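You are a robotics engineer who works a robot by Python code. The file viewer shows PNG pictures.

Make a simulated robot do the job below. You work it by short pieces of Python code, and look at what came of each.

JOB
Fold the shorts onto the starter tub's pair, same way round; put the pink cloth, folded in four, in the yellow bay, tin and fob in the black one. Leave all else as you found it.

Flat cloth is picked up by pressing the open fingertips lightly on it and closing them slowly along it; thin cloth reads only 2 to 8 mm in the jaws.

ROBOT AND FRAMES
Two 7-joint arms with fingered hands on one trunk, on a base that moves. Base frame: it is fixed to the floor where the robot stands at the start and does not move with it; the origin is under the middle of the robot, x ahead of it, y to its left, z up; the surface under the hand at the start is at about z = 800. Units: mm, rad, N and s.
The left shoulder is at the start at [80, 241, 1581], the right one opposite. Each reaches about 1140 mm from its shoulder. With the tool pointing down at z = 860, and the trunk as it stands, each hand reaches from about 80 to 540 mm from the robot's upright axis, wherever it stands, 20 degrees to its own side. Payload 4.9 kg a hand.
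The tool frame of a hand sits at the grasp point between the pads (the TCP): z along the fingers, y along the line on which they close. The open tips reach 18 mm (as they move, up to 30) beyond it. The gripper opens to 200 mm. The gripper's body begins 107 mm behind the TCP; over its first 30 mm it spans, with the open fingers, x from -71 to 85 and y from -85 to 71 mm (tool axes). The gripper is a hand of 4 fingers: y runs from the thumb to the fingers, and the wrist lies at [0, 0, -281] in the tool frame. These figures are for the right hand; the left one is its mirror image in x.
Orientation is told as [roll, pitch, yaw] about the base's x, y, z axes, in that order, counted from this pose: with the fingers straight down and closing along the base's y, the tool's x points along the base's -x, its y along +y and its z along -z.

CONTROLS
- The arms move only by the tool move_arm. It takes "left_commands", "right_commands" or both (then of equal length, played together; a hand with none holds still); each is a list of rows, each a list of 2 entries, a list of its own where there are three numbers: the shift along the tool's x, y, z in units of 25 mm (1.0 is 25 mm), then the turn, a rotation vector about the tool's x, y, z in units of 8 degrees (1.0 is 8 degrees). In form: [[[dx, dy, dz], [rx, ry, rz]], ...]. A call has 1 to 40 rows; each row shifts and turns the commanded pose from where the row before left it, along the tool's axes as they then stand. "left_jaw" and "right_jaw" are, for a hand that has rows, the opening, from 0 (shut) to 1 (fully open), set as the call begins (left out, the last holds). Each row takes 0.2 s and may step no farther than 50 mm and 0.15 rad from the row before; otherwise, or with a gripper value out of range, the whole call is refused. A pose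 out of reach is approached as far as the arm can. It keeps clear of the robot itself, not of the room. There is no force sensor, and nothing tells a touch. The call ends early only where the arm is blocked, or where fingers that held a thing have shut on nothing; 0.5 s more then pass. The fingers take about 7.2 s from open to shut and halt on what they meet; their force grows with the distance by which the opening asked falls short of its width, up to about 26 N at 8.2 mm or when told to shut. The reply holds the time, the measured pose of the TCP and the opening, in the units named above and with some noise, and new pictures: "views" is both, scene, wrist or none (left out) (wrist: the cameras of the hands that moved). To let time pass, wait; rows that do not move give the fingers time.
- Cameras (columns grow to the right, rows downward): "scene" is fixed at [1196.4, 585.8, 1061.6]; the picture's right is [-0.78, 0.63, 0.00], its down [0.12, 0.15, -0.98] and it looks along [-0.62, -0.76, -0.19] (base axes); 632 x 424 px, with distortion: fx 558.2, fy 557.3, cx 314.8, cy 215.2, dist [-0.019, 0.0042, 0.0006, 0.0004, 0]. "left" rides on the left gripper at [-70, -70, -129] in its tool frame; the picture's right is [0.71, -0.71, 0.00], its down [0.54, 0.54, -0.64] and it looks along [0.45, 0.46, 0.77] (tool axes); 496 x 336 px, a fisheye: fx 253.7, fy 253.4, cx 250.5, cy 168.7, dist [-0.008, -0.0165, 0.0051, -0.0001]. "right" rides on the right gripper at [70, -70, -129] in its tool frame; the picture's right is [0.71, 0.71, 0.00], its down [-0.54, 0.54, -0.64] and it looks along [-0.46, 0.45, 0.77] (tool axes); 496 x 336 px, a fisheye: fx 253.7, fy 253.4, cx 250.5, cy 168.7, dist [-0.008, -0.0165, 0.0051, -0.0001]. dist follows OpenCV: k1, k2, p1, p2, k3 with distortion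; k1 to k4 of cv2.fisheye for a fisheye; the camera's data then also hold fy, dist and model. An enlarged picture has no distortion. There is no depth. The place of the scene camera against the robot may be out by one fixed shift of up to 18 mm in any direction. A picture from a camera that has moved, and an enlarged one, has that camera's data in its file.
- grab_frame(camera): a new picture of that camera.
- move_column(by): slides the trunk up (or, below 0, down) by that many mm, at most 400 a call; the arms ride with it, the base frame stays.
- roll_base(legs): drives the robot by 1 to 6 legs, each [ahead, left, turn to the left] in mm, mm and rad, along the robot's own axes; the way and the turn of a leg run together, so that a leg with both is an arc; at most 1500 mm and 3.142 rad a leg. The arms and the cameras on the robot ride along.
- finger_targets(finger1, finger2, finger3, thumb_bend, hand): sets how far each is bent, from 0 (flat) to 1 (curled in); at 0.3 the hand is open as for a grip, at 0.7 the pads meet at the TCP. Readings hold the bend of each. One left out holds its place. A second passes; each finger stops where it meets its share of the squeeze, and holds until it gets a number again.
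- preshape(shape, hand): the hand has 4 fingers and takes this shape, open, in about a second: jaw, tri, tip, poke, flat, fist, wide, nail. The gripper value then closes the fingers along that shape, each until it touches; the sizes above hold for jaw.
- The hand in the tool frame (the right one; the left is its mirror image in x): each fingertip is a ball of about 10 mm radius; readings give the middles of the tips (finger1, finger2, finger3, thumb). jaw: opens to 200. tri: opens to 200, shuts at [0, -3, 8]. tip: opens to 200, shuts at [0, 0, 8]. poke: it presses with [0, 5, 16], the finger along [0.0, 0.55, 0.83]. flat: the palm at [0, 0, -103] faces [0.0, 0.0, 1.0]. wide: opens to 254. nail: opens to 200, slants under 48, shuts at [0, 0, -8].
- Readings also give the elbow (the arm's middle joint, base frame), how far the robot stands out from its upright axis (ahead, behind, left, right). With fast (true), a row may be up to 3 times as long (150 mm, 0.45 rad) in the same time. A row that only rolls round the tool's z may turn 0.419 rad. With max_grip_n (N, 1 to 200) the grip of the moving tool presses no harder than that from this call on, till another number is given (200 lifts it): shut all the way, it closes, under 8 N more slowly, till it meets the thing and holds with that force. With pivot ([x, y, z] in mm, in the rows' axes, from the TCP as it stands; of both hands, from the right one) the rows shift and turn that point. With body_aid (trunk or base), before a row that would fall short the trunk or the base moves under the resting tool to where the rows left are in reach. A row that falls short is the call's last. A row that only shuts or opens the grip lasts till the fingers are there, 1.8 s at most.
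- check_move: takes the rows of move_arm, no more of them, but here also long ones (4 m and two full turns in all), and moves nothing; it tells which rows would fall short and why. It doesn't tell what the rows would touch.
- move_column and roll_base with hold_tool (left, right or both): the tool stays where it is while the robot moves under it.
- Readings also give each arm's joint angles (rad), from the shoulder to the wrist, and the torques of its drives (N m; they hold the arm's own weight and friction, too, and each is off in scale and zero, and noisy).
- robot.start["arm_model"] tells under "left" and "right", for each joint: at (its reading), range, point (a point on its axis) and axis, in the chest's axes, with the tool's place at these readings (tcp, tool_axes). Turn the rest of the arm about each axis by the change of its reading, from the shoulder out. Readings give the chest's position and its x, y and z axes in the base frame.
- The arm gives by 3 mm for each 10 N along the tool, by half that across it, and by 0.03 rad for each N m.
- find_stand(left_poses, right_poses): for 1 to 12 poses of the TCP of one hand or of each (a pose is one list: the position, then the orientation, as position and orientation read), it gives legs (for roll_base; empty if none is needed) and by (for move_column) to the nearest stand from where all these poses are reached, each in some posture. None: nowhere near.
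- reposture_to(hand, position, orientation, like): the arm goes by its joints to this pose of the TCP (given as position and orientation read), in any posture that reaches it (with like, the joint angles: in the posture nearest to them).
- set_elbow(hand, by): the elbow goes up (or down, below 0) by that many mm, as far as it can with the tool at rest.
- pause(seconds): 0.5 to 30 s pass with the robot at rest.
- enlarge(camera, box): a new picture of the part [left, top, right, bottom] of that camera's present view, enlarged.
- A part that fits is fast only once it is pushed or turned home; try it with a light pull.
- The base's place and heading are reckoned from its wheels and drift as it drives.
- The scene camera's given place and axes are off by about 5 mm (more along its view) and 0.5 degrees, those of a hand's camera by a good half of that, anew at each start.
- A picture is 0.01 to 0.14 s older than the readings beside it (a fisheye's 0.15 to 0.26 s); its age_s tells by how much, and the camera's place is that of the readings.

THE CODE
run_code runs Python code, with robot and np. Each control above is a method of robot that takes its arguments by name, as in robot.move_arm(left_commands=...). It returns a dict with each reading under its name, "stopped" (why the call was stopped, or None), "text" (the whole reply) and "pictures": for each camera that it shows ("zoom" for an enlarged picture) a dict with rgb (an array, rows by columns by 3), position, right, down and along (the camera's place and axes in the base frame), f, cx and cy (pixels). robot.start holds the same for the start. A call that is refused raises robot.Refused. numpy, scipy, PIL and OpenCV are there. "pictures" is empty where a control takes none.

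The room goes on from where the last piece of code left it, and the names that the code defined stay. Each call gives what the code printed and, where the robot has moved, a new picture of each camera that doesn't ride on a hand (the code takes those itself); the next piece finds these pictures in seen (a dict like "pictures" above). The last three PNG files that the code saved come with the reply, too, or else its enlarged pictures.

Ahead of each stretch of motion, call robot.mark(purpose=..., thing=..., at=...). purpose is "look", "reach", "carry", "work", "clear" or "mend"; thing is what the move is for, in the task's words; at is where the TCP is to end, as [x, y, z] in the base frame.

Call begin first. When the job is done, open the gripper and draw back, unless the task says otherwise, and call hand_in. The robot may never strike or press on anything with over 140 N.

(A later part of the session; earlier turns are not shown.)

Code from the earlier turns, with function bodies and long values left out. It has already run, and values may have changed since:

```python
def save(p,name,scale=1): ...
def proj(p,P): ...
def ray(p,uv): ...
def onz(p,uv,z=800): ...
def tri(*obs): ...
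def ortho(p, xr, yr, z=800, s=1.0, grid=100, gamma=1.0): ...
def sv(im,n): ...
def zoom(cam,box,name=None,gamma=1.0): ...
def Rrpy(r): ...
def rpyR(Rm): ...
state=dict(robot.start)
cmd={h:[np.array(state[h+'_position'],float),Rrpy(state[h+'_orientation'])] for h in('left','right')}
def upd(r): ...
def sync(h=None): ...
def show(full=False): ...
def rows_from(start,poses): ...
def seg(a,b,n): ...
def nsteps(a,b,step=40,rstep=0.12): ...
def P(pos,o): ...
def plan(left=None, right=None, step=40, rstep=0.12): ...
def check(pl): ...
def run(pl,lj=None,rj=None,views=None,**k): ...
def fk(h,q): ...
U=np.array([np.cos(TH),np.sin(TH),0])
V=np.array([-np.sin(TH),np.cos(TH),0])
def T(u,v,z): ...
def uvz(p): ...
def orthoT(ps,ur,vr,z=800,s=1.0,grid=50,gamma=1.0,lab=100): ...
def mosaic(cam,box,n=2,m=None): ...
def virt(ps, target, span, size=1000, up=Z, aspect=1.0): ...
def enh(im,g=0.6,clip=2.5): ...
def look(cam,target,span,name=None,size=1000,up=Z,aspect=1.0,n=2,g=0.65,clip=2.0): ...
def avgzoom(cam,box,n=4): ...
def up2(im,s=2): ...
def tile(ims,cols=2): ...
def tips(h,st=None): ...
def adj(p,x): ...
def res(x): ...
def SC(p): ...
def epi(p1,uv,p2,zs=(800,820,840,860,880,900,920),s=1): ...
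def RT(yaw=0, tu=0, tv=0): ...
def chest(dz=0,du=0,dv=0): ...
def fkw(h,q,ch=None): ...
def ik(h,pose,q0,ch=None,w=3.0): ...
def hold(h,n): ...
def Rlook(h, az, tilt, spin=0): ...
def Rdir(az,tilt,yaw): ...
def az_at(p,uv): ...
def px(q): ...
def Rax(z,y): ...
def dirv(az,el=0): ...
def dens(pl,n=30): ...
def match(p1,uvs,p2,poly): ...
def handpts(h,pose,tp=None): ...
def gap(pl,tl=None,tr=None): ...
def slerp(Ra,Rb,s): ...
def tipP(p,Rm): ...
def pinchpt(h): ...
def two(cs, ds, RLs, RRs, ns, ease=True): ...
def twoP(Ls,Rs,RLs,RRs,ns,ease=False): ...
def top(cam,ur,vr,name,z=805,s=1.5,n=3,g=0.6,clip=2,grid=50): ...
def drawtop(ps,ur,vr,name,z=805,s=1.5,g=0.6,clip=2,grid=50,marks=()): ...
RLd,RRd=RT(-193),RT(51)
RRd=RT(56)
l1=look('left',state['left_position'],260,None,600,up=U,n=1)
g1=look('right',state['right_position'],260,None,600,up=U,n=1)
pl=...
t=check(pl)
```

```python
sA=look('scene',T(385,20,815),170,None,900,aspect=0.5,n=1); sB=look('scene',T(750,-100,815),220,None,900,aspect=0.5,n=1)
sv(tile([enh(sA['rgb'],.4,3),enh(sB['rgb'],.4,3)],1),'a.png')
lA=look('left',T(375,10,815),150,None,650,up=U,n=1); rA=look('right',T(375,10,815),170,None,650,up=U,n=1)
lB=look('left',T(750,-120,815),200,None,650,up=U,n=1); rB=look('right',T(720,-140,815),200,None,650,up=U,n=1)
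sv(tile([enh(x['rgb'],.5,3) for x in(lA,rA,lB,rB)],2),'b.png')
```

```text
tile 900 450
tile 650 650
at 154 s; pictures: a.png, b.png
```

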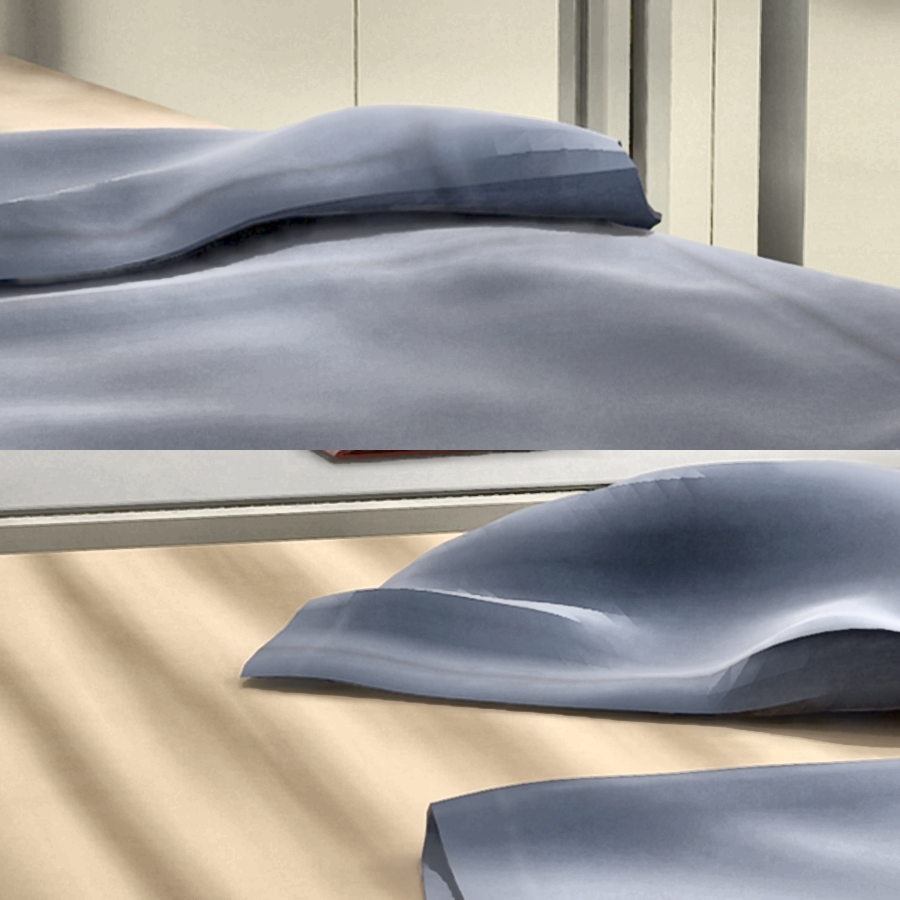

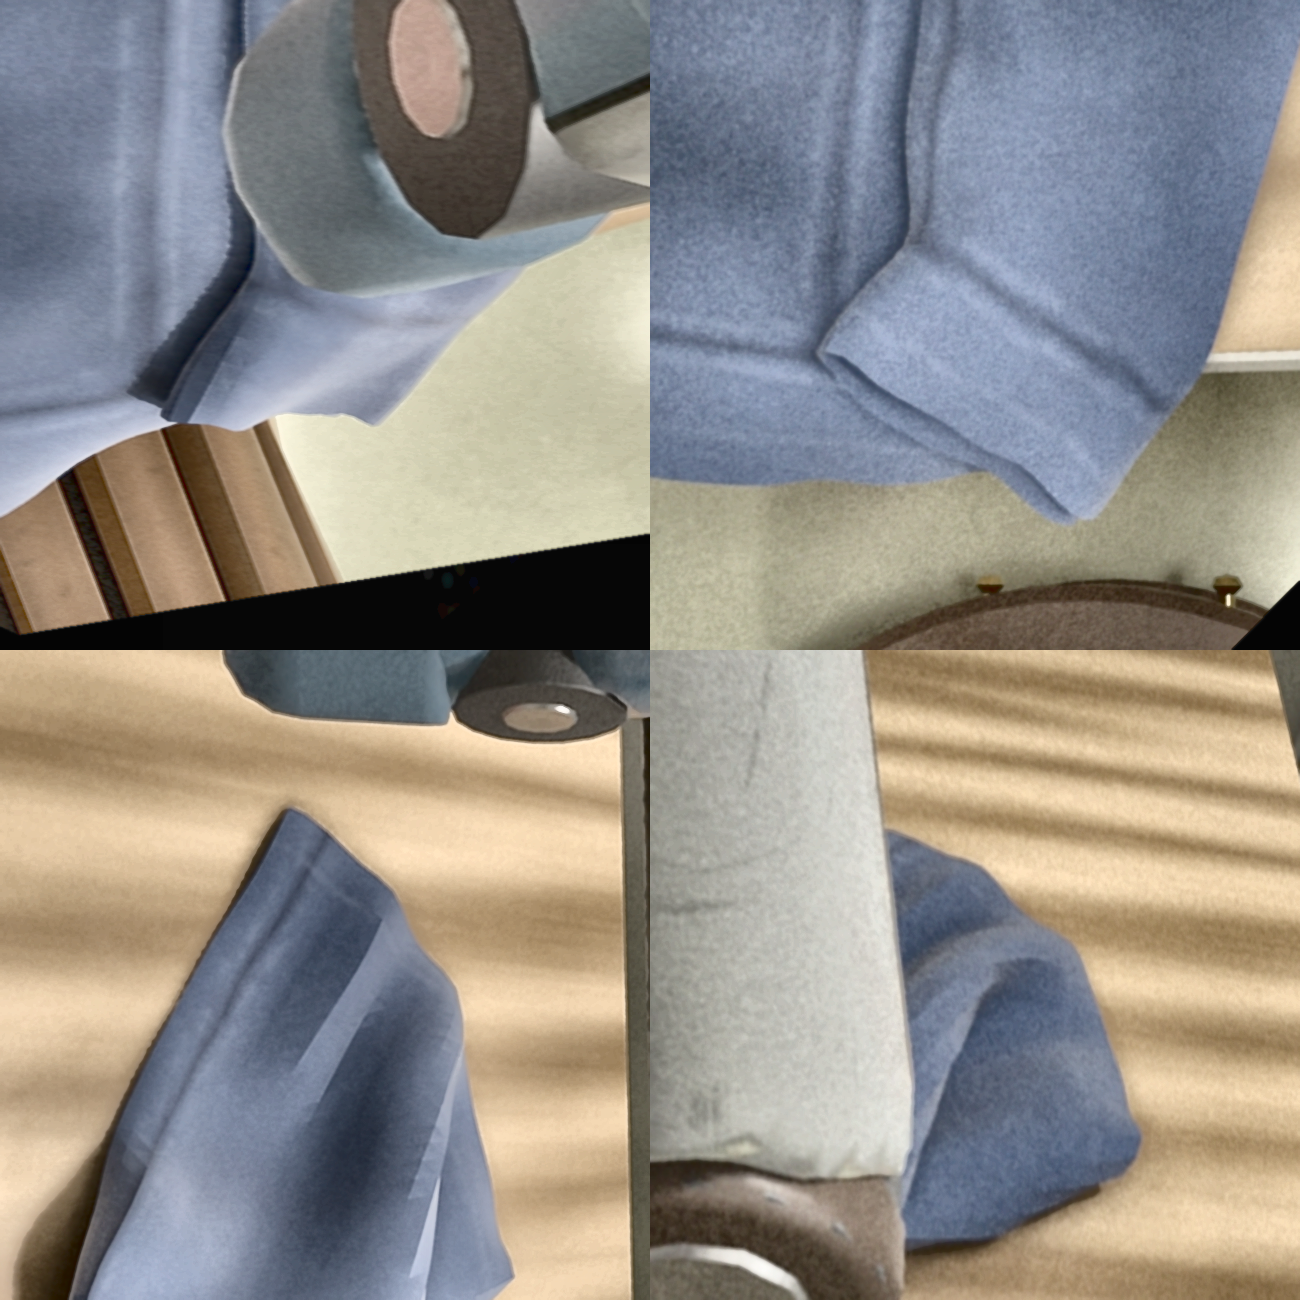

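```python
for nm,o in(('W1',((lA,(163,410)),(rA,(168,352)),(SC(sA),(655,226)))),('band',((lA,(250,275)),(rA,(262,245)),(SC(sA),(455,185)))),('foldtip',((lA,(375,425)),(rA,(430,518)))),('H1',((lB,(290,158)),(SC(sB),(243,227)))),('I1',((lB,(513,627)),(rB,(490,490))))):
    X,r_=tri(*o); print(nm,uvz(X),r_)
print('top of band',[uvz(onz(rA,(300,330),z)).tolist() for z in(815,825,835)])
S_=SC(sA)
for uv,v in(((400,108),10),((400,108),-10),((620,150),35),((560,228),50),((400,225),35),((250,260),45)):
    d=ray(S_,uv); print(uv,uvz(S_['position']+d*((v-uvz(S_['position'])[1])/(d@V))))
```

```text
W1 [367.6  52.4 812.4] [3.8 2.  3.3]
band [396.4  28.  815.4] [0.9 1.2 0.3]
foldtip [324.4 -13.8 798.7] [1.6 1.6]
H1 [ 802.8 -116.   801.6] [1.4 1.4]
I1 [ 654.4 -187.5  825.6] [3.1 3.1]
top of band [[373.9, 16.7, 815.0], [372.2, 14.6, 825.0], [370.6, 12.5, 835.0]]
(400, 108) [396.5  10.  827. ]
(400, 108) [383.3 -10.  822. ]
(620, 150) [363.7  35.  819.7]
(560, 228) [387.7  50.  810.6]
(400, 225) [412.9  35.  811.4]
(250, 260) [451.4  45.  811.7]
at 154 s; pictures: none, as the robot has not moved
```

```python
robot.mark(purpose='reach',thing='shorts',at=list(T(770,-120,820)))
r=upd(robot.move_column(by=-60)); sync()
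RLe,RRe=RT(-213),RT(-45)
pl=plan(left=[P(T(765,-60,955),RT(-205)),P(T(770,-120,890),RLe)],right=[P(T(376,18,950),RT(-32)),P(T(371,23,890),RRe)],step=28); t=check(pl); print(t[:100],min(gap(pl)))
if t.startswith('every') and min(gap(pl))>15:
    r=run(pl,lj=0.25,rj=0.275); show(True)
    tL=top('left',(690,850),(-210,-30),None,n=1); tR=top('right',(300,460),(-60,120),None,n=1)
    sv(drawtop(tL,(690,850),(-210,-30),None,z=805,s=4,marks=[(789,-91),(751,-149)]),'a.png'); sv(drawtop(tR,(300,460),(-60,120),None,z=816,s=4,marks=[(397,49),(344,-4)]),'b.png')
```

```text
every row is in reach
left fingertips at the last pose, as now bent (base frame): [[610.0, -221.0, 9 110
left [703.6, -331.9, 889.0] [0.002, -0.005, 2.276] w 49.4 err [-1.2  0.6 -1. ] q [-0.084, 1.389, -1.7, 0.909, 1.504, -1.358, -1.134] elb [553.0, 47.0, 1264.0]
   tips [[-146.5, 0.2, -12.9], [0.3, 35.2, 7.8], [146.2, 0.6, -12.9], [0.7, -34.5, 7.6]] tq [0.21, 40.45, 9.41, -0.15, 0.37, 0.3, 0.04]
right [362.2, -82.6, 890.3] [0.0, 0.003, -1.077] w 53.3 err [-0.2  0.1  0.3] q [0.569, 1.134, -1.885, 2.367, 1.047, -1.676, 1.056] elb [313.0, -493.0, 1150.0]
   tips [[145.6, 0.2, -12.9], [0.2, 37.4, 8.0], [-145.9, 0.2, -12.8], [0.1, -36.8, 9.3]] tq [0.69, 19.8, 9.31, 8.11, 0.12, 0.19, 0.01]
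t 158.3 base [12.0, 40.7, -0.291] chest [20.1, 34.8, 1350.2] stopped None
at 158 s; pictures: scene, a.png, b.png
```

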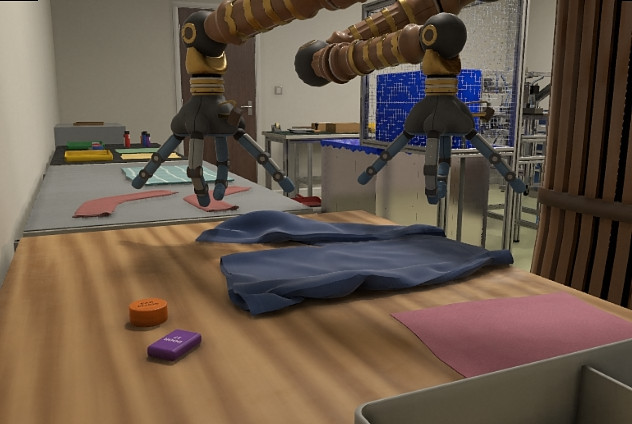

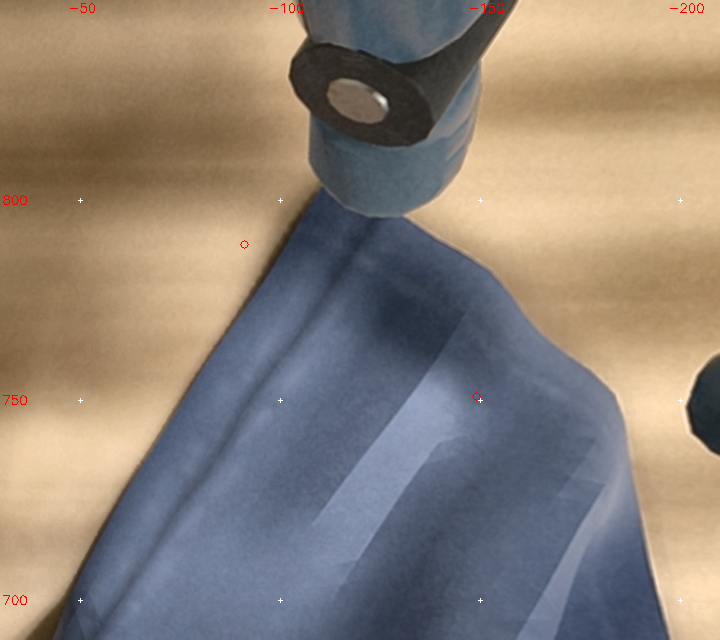

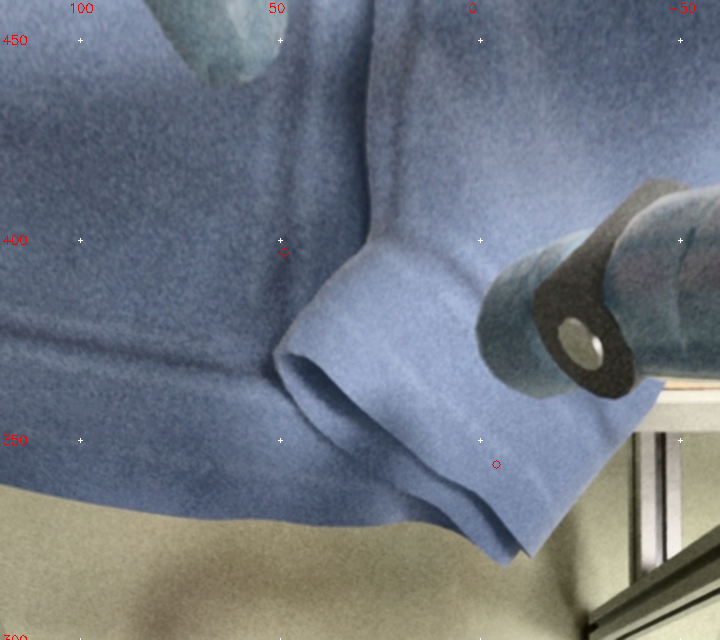

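```python
pl=plan(left=[P(T(768,-119,842),RLe),P(T(768,-119,820),RLe)],right=[P(T(375.5,20.5,846),RRe),P(T(375.5,20.5,823.5),RRe)],step=[20,8])
r=run(pl); show()
n=9
pl={'left':seg(tuple(cmd['left']),P(T(779,-103,820),RLe),n),'right':seg(tuple(cmd['right']),P(T(392,37,823.5),RRe),n)}
for h in pl: pl[h]+=[pl[h][-1]]*2
r=run(pl,lj=0,rj=0); show(True)
l1=look('left',state['left_position'],160,None,600,up=U,n=1); g1=look('right',state['right_position'],160,None,600,up=U,n=1)
sv(tile([enh(l1['rgb'],.5,2),enh(g1['rgb'],.5,2)]),'b.png')
sA=look('scene',T(392,37,825),170,None,900,aspect=0.5,n=1); sB=look('scene',T(779,-103,825),170,None,900,aspect=0.5,n=1)
sv(tile([enh(sA['rgb'],.4,3),enh(sB['rgb'],.4,3)],1),'a.png')
```

```text
left [701.8, -331.6, 820.4] [0.005, -0.004, 2.276] w 51.2 err [-1.4 -0.6  0.4] q [-0.134, 1.302, -1.716, 0.789, 1.48, -1.279, -1.192] elb [534.0, 32.0, 1227.0]
right [366.3, -85.6, 823.9] [0.0, 0.005, -1.077] w 53.3 err [0.3 0.8 0.4] q [0.6, 1.082, -2.011, 2.269, 0.923, -1.581, 0.991] elb [294.0, -493.0, 1126.0]
t 160.6 base [12.0, 40.7, -0.291] chest [19.5, 34.5, 1351.3] stopped None
left [717.3, -320.5, 821.5] [0.005, -0.004, 2.276] w 0.0 err [-0.9 -1.7  1.5] q [-0.119, 1.3, -1.705, 0.77, 1.477, -1.283, -1.227] elb [537.0, 37.0, 1226.0]
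   tips [[-133.9, 0.5, -3.5], [0.4, 13.7, 9.1], [134.8, -0.3, -4.7], [-0.5, -5.2, 9.1]] tq [1.62, 37.84, 6.23, -1.57, -0.22, 0.23, -0.01]
right [386.5, -74.6, 824.2] [0.0, 0.005, -1.077] w 5.5 err [0.  0.6 0.7] q [0.559, 1.077, -1.967, 2.217, 0.946, -1.583, 0.97] elb [306.0, -480.0, 1125.0]
   tips [[137.2, -0.3, -7.7], [-0.1, 2.4, 8.1], [-138.3, -0.4, -7.3], [-0.4, -16.3, 7.5]] tq [0.2, 19.41, 10.05, 10.0, -0.27, 0.33, -0.01]
t 163.3 base [12.0, 40.7, -0.291] chest [19.1, 34.6, 1351.3] stopped None
tile 600 600
tile 900 450
at 164 s; pictures: scene, b.png, a.png
```

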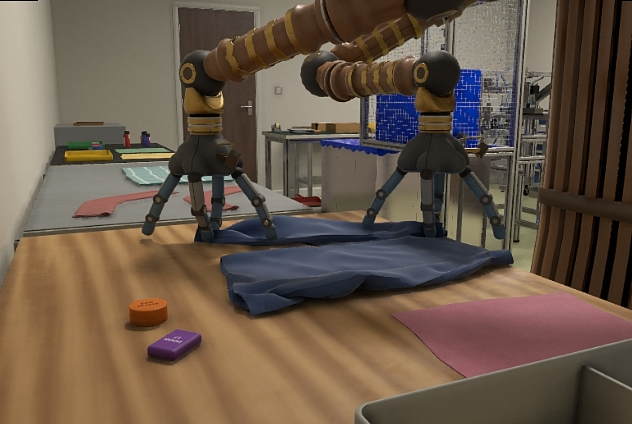

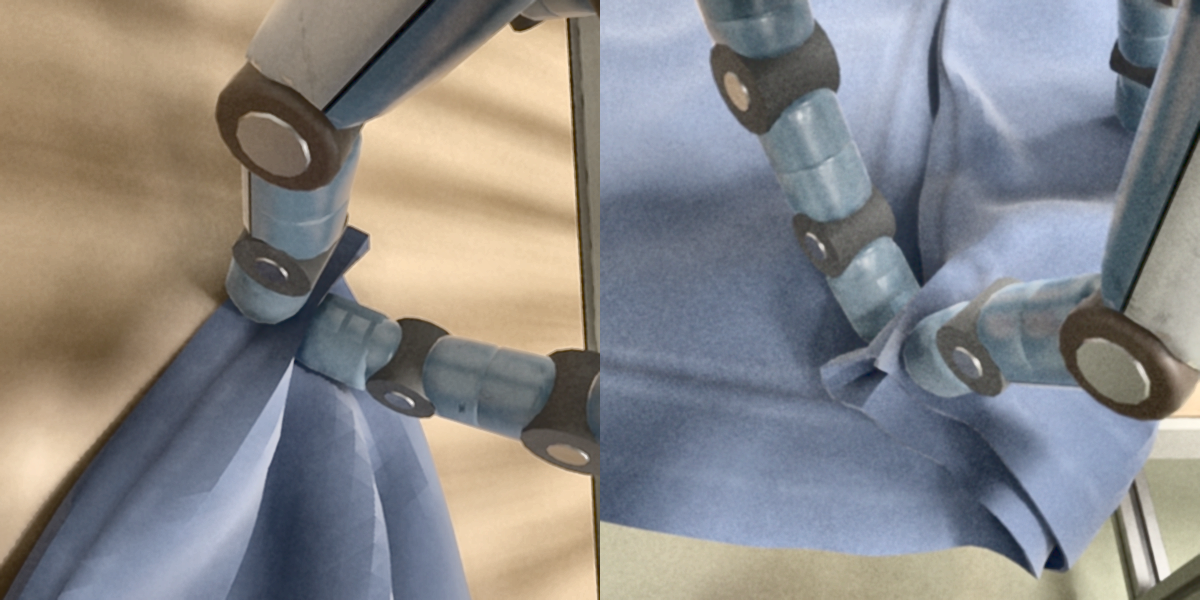

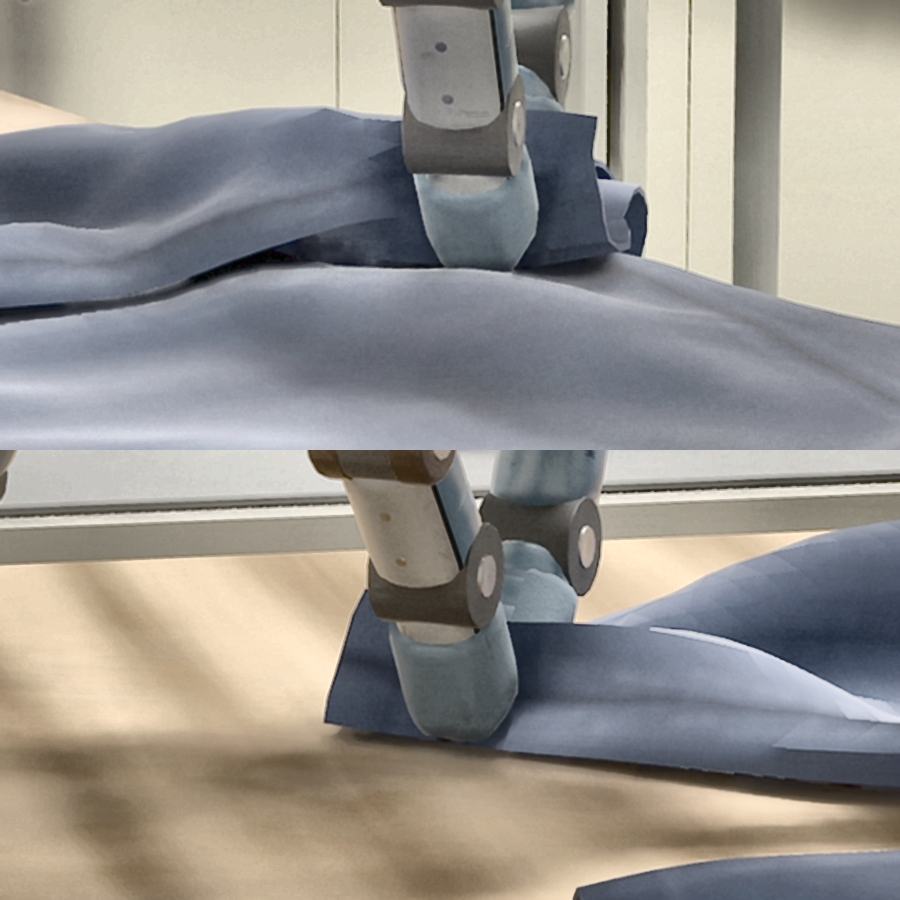

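```python
from scipy.interpolate import CubicSpline
def curve(h,pts,Rs,n):
    pts=np.array([cmd[h][0]]+[T(*p) for p in pts]); Rs=[cmd[h][1]]+list(Rs); k=len(pts)-1
    cs=CubicSpline(np.arange(k+1),pts,bc_type='natural'); out=[]
    for s in np.linspace(0,k,n+1)[1:]:
        i=min(int(s),k-1); out.append((cs(s),slerp(Rs[i],Rs[i+1],s-i)))
    return out
pl={'left':curve('left',[(785,-65,915),(793,30,1000),(797,140,975),(799,218,895)],[RT(-208),RT(-198),RT(-187),RT(-178)],26),
    'right':curve('right',[(388,44,878),(386,75,923),(384,130,913),(383,176,872)],[RT(-41),RT(-35),RT(-28),RT(-23)],26)}
print([round(np.linalg.norm(a_[0]-b_[0])) for a_,b_ in zip(pl['left'],pl['right'])]); t=check(pl); print(t[:200],min(gap(pl)))
if t.startswith('every'):
    robot.mark(purpose='work',thing='shorts',at=list(T(800,248,845)))
    r=run(pl); show(True)
    tL=top('left',(280,920),(-220,380),'a.png',n=2); tR=top('right',(280,920),(-220,380),'b.png',n=2)
    s1=look('scene',T(600,150,850),620,'c.png',1200,aspect=0.45,n=2,g=0.45)
```

```text
[412, 412, 412, 413, 413, 413, 413, 414, 414, 415, 415, 416, 417, 417, 417, 418, 418, 418, 418, 418, 418, 418, 418, 418, 418, 419]
every row is in reach
left fingertips at the last pose, as now bent (base frame): [[716.0, 13.0, 890.0], [826.0, -30.0, 885.0], [946.0, -47.0, 889.0], [831.0, -11.0, 885.0]]
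right fingertips at the la 152
left [829.1, -16.6, 894.5] [0.002, -0.005, 2.888] w 0.0 err [ 1.1 -0.1 -0.5] q [0.543, 1.424, -1.77, 1.3, 1.48, -1.34, -0.752] elb [597.0, 317.0, 1277.0]
   tips [[-116.1, 0.8, 5.9], [-1.2, 13.8, 9.4], [114.6, 0.3, 6.0], [-0.5, -5.2, 9.1]] tq [0.8, 37.2, 11.8, -0.33, 0.22, 0.29, 0.13]
right [418.7, 61.5, 872.4] [0.0, 0.002, -0.691] w 5.5 err [1.6 0.8 0.4] q [0.155, 1.141, -1.761, 2.049, 1.101, -1.609, 0.756] elb [403.0, -353.0, 1158.0]
   tips [[115.9, -0.3, 6.5], [-0.8, 1.7, 7.5], [-114.7, 0.6, 5.1], [-0.4, -16.3, 7.5]] tq [-0.72, 22.97, 11.42, 8.15, 0.21, -0.01, 0.0]
t 170.4 base [12.0, 40.7, -0.291] chest [21.0, 37.1, 1351.0] stopped None
at 171 s; pictures: scene, a.png, b.png, c.png
```

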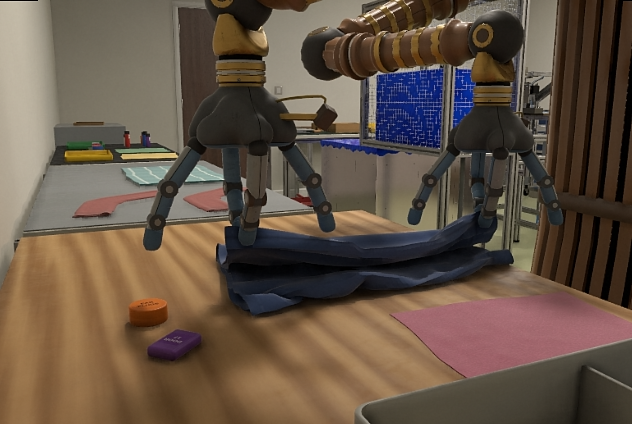

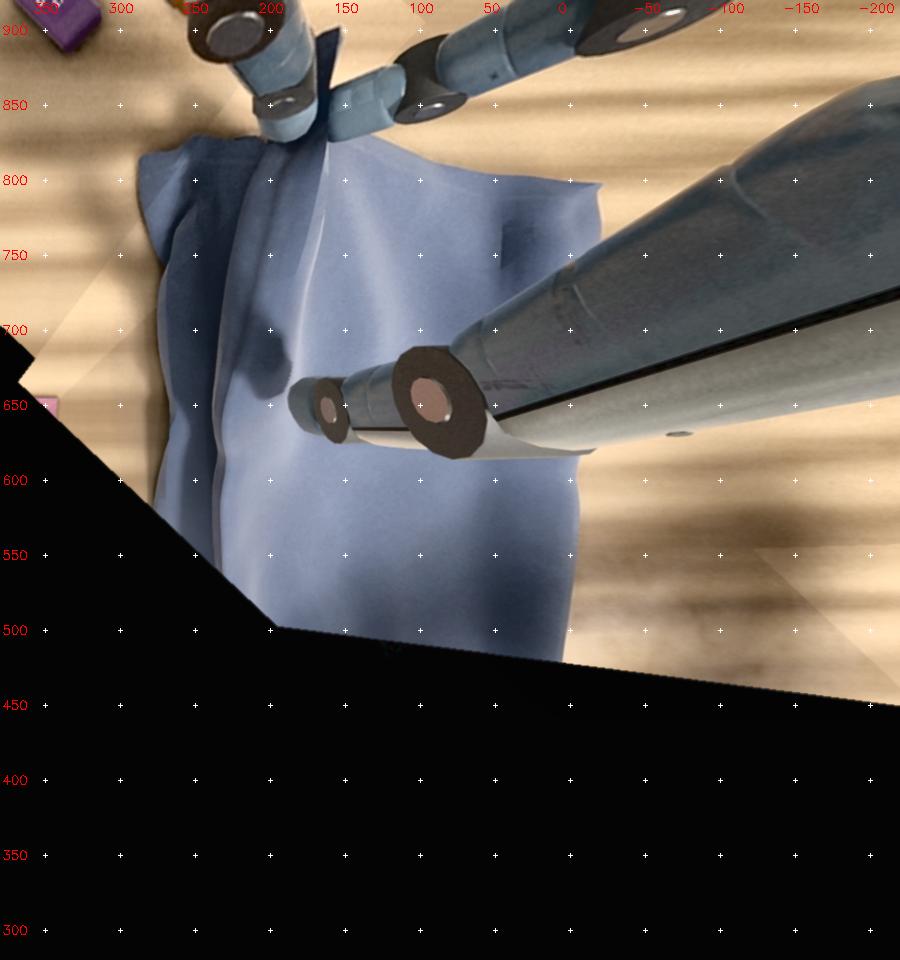

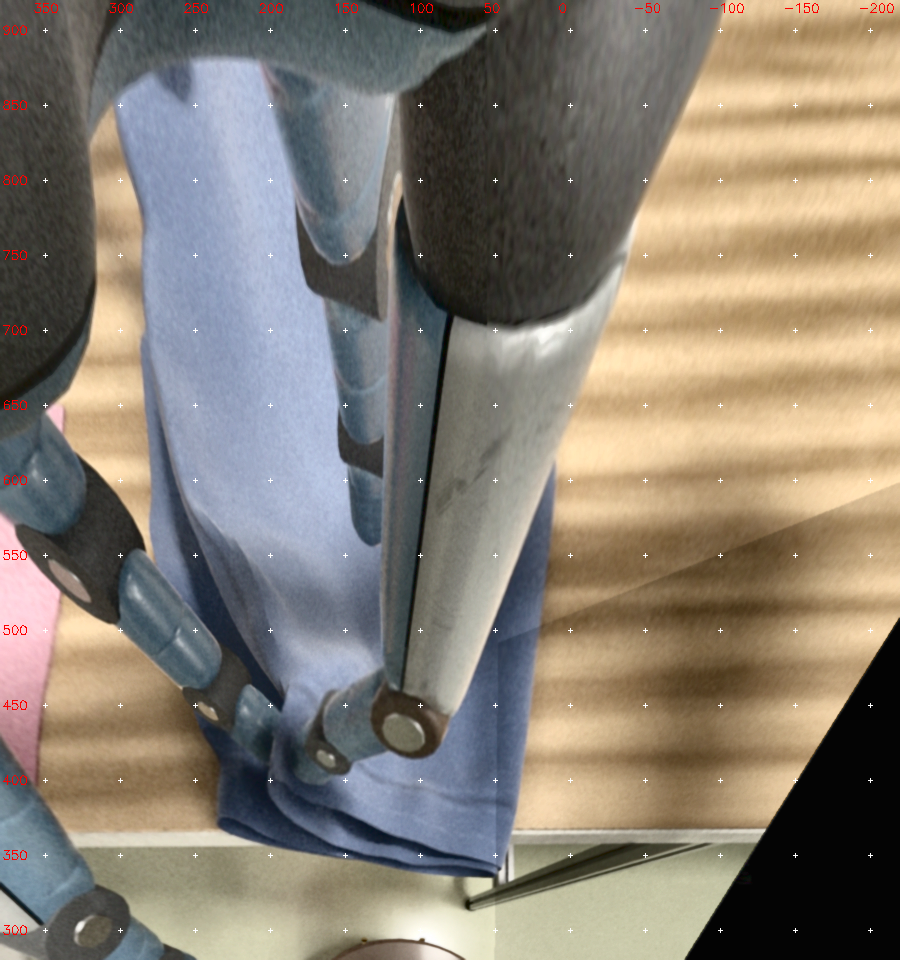

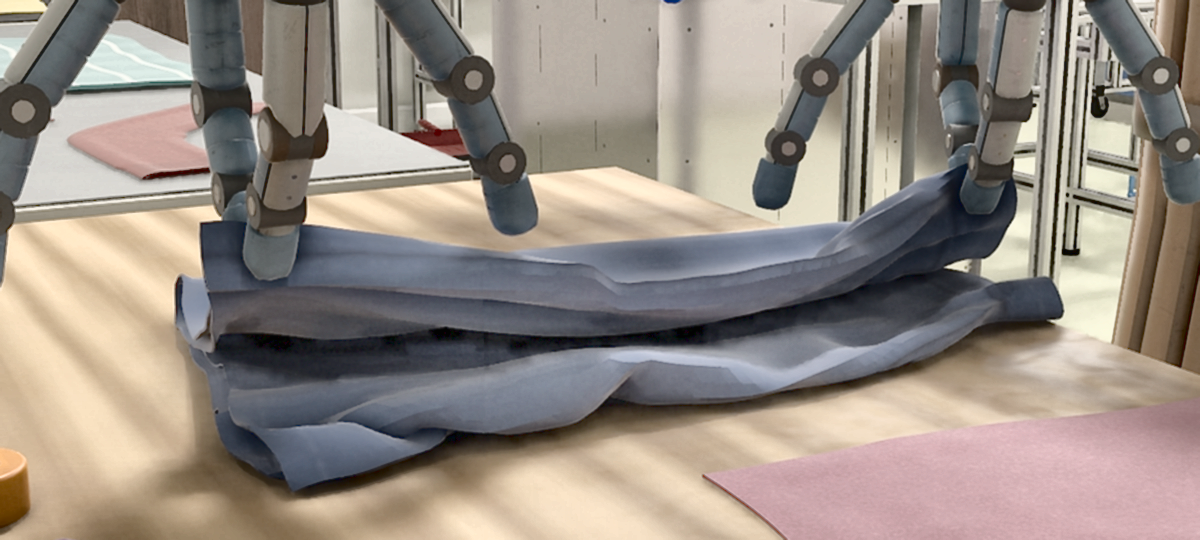

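```python
pl=plan(left=[P(T(801,262,870),RT(-176)),P(T(801,268,848),RT(-175))],right=[P(T(385,200,856),RT(-22)),P(T(385,204,840),RT(-22))],step=10)
r=run(pl); show()
tL=top('left',(480,920),(-120,380),'a.png',n=1)
s1=look('scene',T(600,200,830),620,'c.png',1200,aspect=0.4,n=2,g=0.45)
```

```text
left [845.6, 31.1, 846.4] [-0.004, -0.003, 2.937] w 0.0 err [ 1.5  0.2 -1.6] q [0.592, 1.367, -1.803, 1.244, 1.442, -1.29, -0.789] elb [588.0, 337.0, 1252.0]
right [428.0, 88.1, 840.2] [0.004, 0.004, -0.672] w 5.5 err [1.1 1.1 0.2] q [0.093, 1.114, -1.778, 1.95, 1.066, -1.559, 0.719] elb [406.0, -327.0, 1147.0]
t 173.1 base [12.0, 40.7, -0.291] chest [21.1, 37.6, 1351.3] stopped None
at 173 s; pictures: scene, a.png, c.png
```

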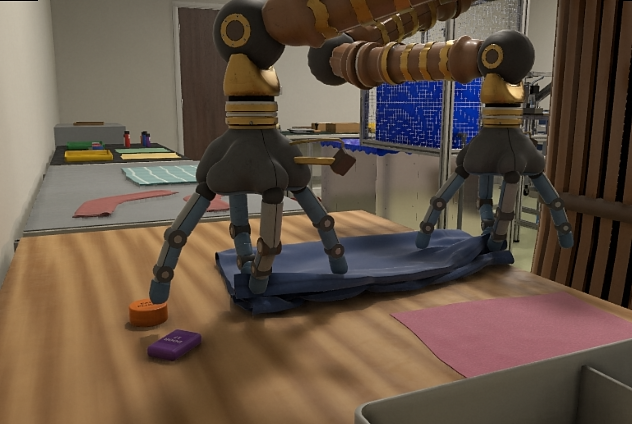

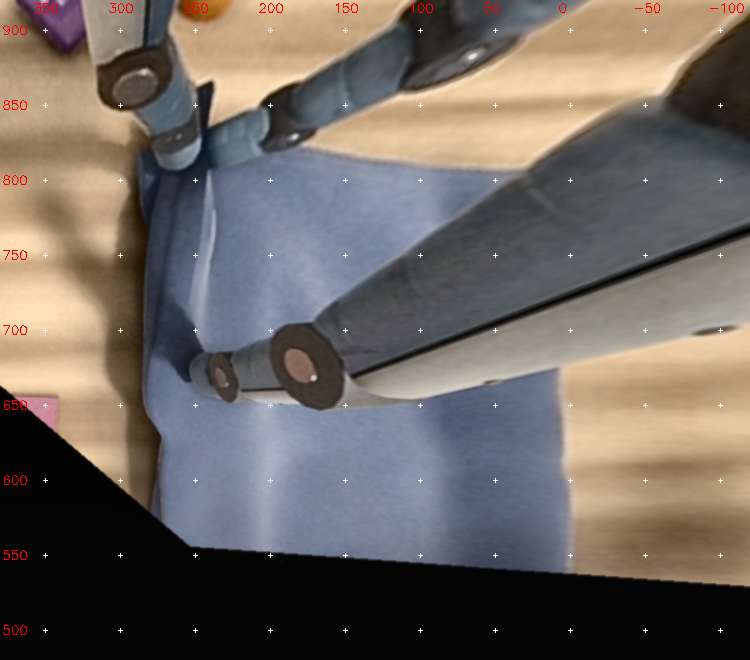

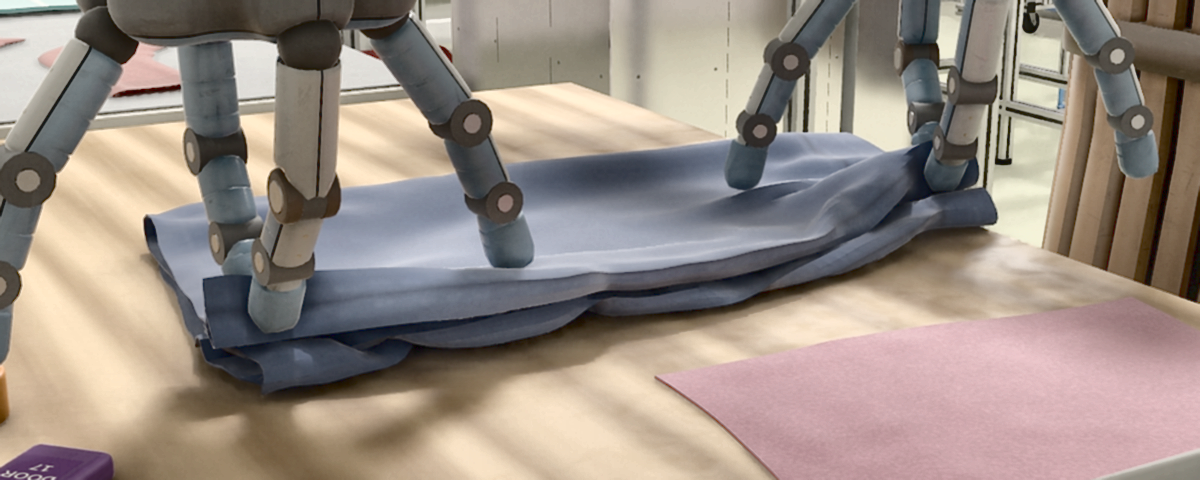

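```python
robot.mark(purpose='mend',thing='shorts',at=list(T(760,-248,850)))
pl={'left':curve('left',[(797,200,945),(786,90,1010)],[RT(-178),RT(-182)],11),
    'right':curve('right',[(381,170,895),(374,122,930)],[RT(-20),RT(-16)],11)}
print([round(np.linalg.norm(a_[0]-b_[0])) for a_,b_ in zip(pl['left'],pl['right'])]); t=check(pl); print(t[:100],min(gap(pl)))
assert t.startswith('every')
r=run(pl)
r=upd(robot.roll_base(legs=[[0,-145,0]])); sync(); show(); print(uvz(state['left_position']),uvz(state['right_position']))
pl={'left':curve('left',[(770,-165,955),(760,-240,875)],[RT(-186,0,3),RT(-190,0,8)],13),
    'right':curve('right',[(364,-72,903),(359,-108,862)],[RT(-14,0,3),RT(-12,0,8)],13)}
print([round(np.linalg.norm(a_[0]-b_[0])) for a_,b_ in zip(pl['left'],pl['right'])]); t=check(pl); print(t[:300],min(gap(pl)))
s1=look('scene',T(600,0,880),660,'c.png',1200,aspect=0.55,n=2,g=0.45)
```

```text
[421, 420, 420, 420, 420, 420, 420, 420, 420, 420, 421]
every row is in reach
left fingertips at the last pose, as now bent (base frame): [[671.0, -98.0, 10 175
left [737.1, -280.7, 1009.3] [0.003, -0.004, 2.817] w 0.0 err [0. 0. 0.] q [0.375, 1.548, -1.674, 1.339, 1.573, -1.463, -0.639] elb [566.0, 100.0, 1337.0]
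right [350.6, -131.6, 929.9] [0.002, -0.002, -0.571] w 5.5 err [0. 0. 0.] q [0.265, 1.216, -1.737, 2.232, 1.185, -1.663, 0.686] elb [354.0, -544.0, 1190.0]
t 177.7 base [-28.0, -101.3, -0.295] chest [-22.4, -106.3, 1351.6] stopped None
[ 786.4  -61.2 1009.3] [373.5 -27.3 929.9]
[421, 420, 420, 420, 420, 420, 420, 420, 420, 421, 421, 422, 422]
every row is in reach
left fingertips at the last pose, as now bent (base frame): [[558.0, -391.0, 871.0], [655.0, -454.0, 864.0], [765.0, -493.0, 866.0], [664.0, -437.0, 866.0]]
right fingertips at the last pose, as now bent (base frame): [[212.0, -148.0, 859.0], [317.0, -202.0, 854.0], [416.0, -25 168
at 179 s; pictures: scene, c.png
```

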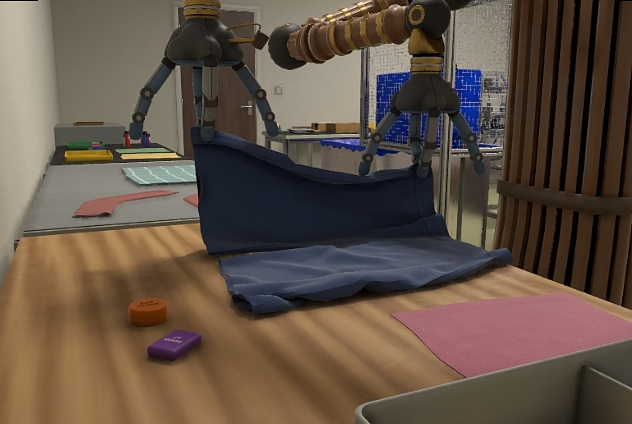

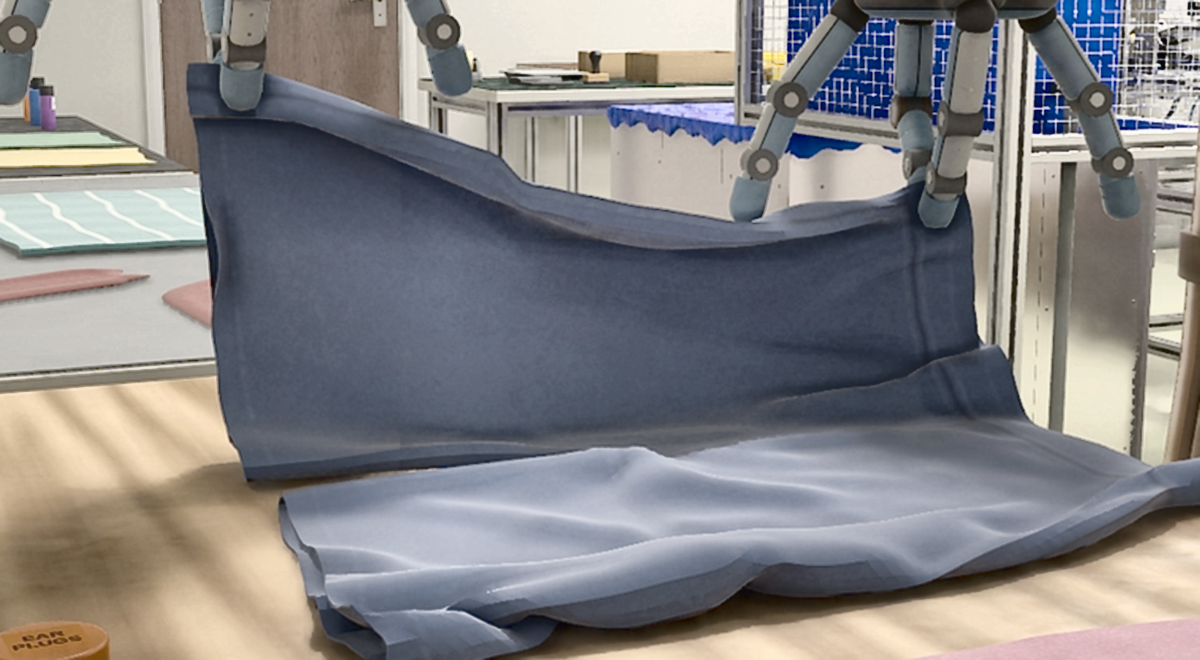

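```python
pl={'left':curve('left',[(773,-165,955),(765,-238,880),(763,-250,852)],[RT(-186,0,3),RT(-190,0,8),RT(-190,0,8)],17),
    'right':curve('right',[(364,-72,903),(359,-106,866),(358,-114,846)],[RT(-14,0,3),RT(-12,0,8),RT(-12,0,8)],17)}
t=check(pl); print(t[:100]); assert t.startswith('every')
r=run(pl); show()
s1=look('scene',T(600,0,820),660,'c.png',1200,aspect=0.45,n=2,g=0.45)
tL=top('left',(500,900),(-340,100),'a.png',n=1); tR=top('right',(280,920),(-320,380),'b.png',n=2)
```

```text
every row is in reach
left fingertips at the last pose, as now bent (base frame): [[558.0, -401.0, 8
left [662.1, -453.6, 851.2] [-0.136, -0.021, 2.683] w 0.0 err [ 0.7  1.7 -0.8] q [-0.152, 1.356, -1.756, 0.813, 1.456, -1.401, -0.73] elb [493.0, -120.0, 1249.0]
right [311.8, -209.4, 845.9] [0.134, 0.03, -0.492] w 5.7 err [ 0.6  1.  -0.1] q [0.623, 1.168, -2.051, 2.358, 0.915, -1.419, 0.476] elb [253.0, -655.0, 1158.0]
t 183.2 base [-28.0, -101.1, -0.293] chest [-22.9, -107.1, 1351.5] stopped None
at 183 s; pictures: scene, c.png, a.png, b.png
```

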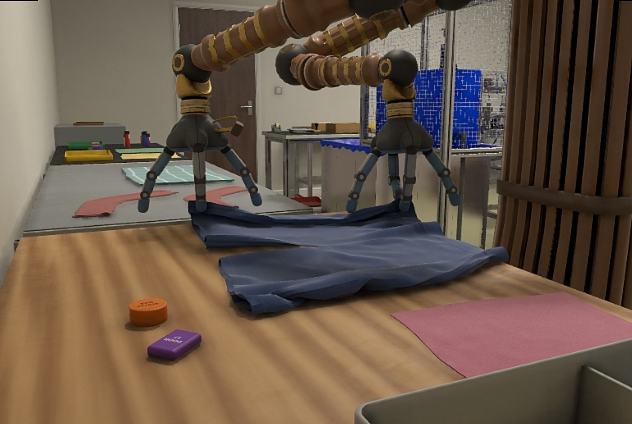

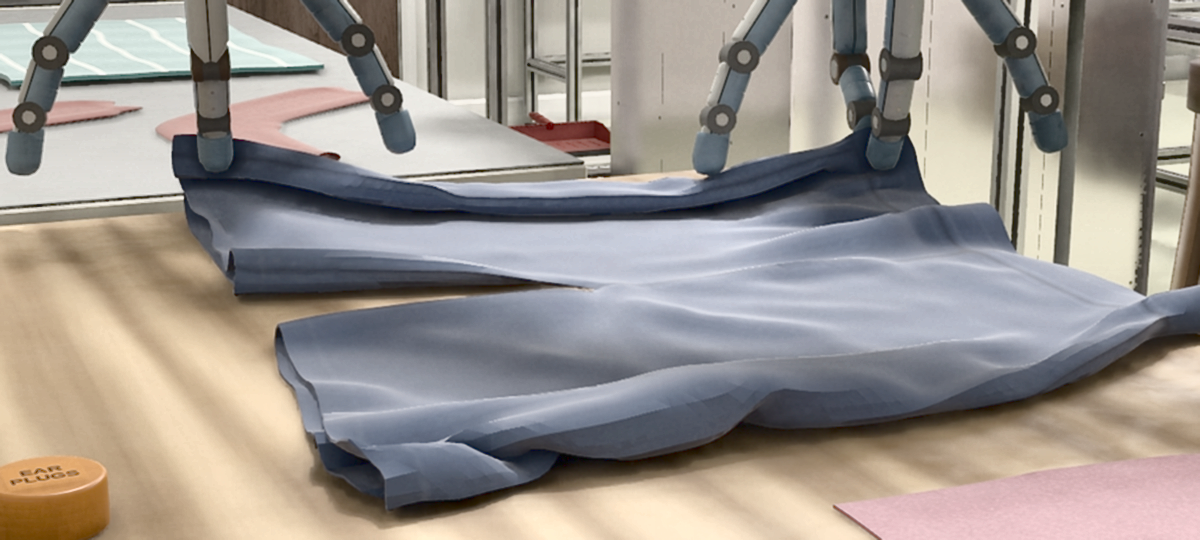

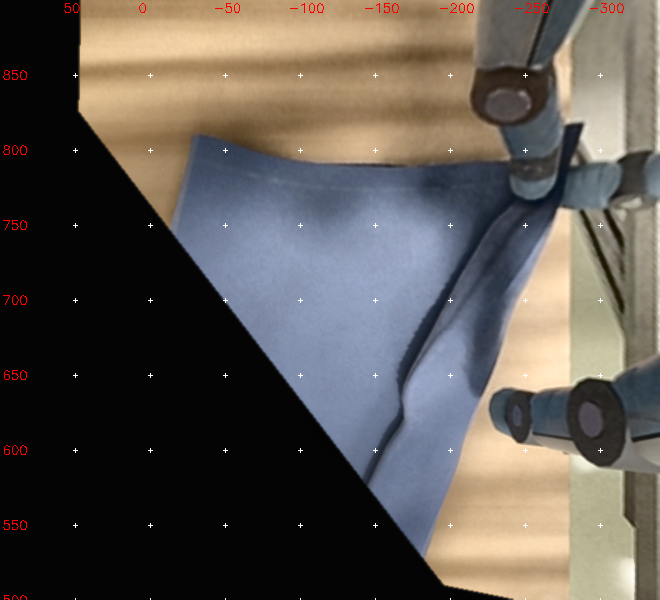

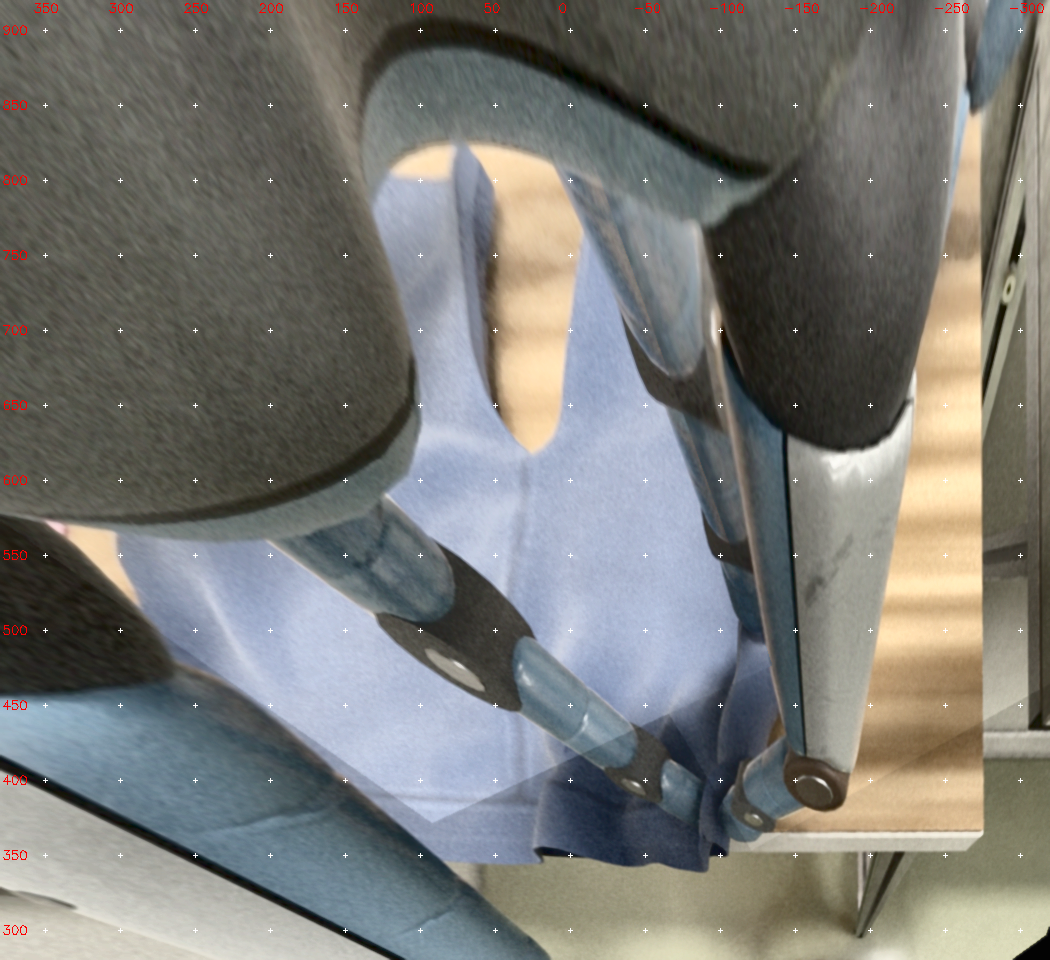

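```python
pl=plan(left=[P(T(763,-256,848),RT(-190,0,-4))],right=[P(T(357,-126,843),RT(-12,0,-4))],step=8,rstep=0.07); t=check(pl); print(t[:100]); assert t.startswith('every')
r=run(pl)
robot.mark(purpose='clear',thing='shorts',at=list(T(763,-240,930)))
r=run({'left':[tuple(cmd['left'])]*6,'right':[tuple(cmd['right'])]*6},lj=0.26,rj=0.26)
robot.mark(purpose='reach',thing='shorts',at=list(T(795,260,825)))
pl={'left':curve('left',[(763,-245,915),(765,-120,1000),(770,110,1030)],[RT(-189,0,-2),RT(-185),RT(-180)],17),
    'right':curve('right',[(358,-120,905),(365,-50,980),(380,90,1010)],[RT(-11,0,-2),RT(-6),RT(0)],17)}
t=check(pl); print(t[:100],min(gap(pl))); assert t.startswith('every')
r=run(pl); show()
tL=top('left',(280,920),(-320,380),'a.png',n=3); tR=top('right',(280,920),(-320,380),'b.png',n=3)
s1=look('scene',T(600,100,830),620,'c.png',1200,aspect=0.45,n=2,g=0.45)
```

```text
every row is in reach
left fingertips at the last pose, as now bent (base frame): [[556.0, -408.0, 8
every row is in reach
left fingertips at the last pose, as now bent (base frame): [[630.0, -69.0, 10 74
left [769.8, -108.6, 1029.1] [0.002, 0.0, 2.855] w 50.4 err [ 0.1  3.3 -0.9] q [0.696, 1.58, -1.663, 1.518, 1.581, -1.475, -0.744] elb [544.0, 242.0, 1352.0]
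right [390.3, -18.6, 1009.9] [0.002, 0.002, -0.283] w 52.0 err [ 0.3  2.4 -0.1] q [-0.028, 1.335, -1.539, 2.012, 1.365, -1.696, 0.443] elb [409.0, -431.0, 1249.0]
t 191.1 base [-28.0, -101.1, -0.293] chest [-21.6, -103.4, 1351.8] stopped None
at 191 s; pictures: scene, a.png, b.png, c.png
```

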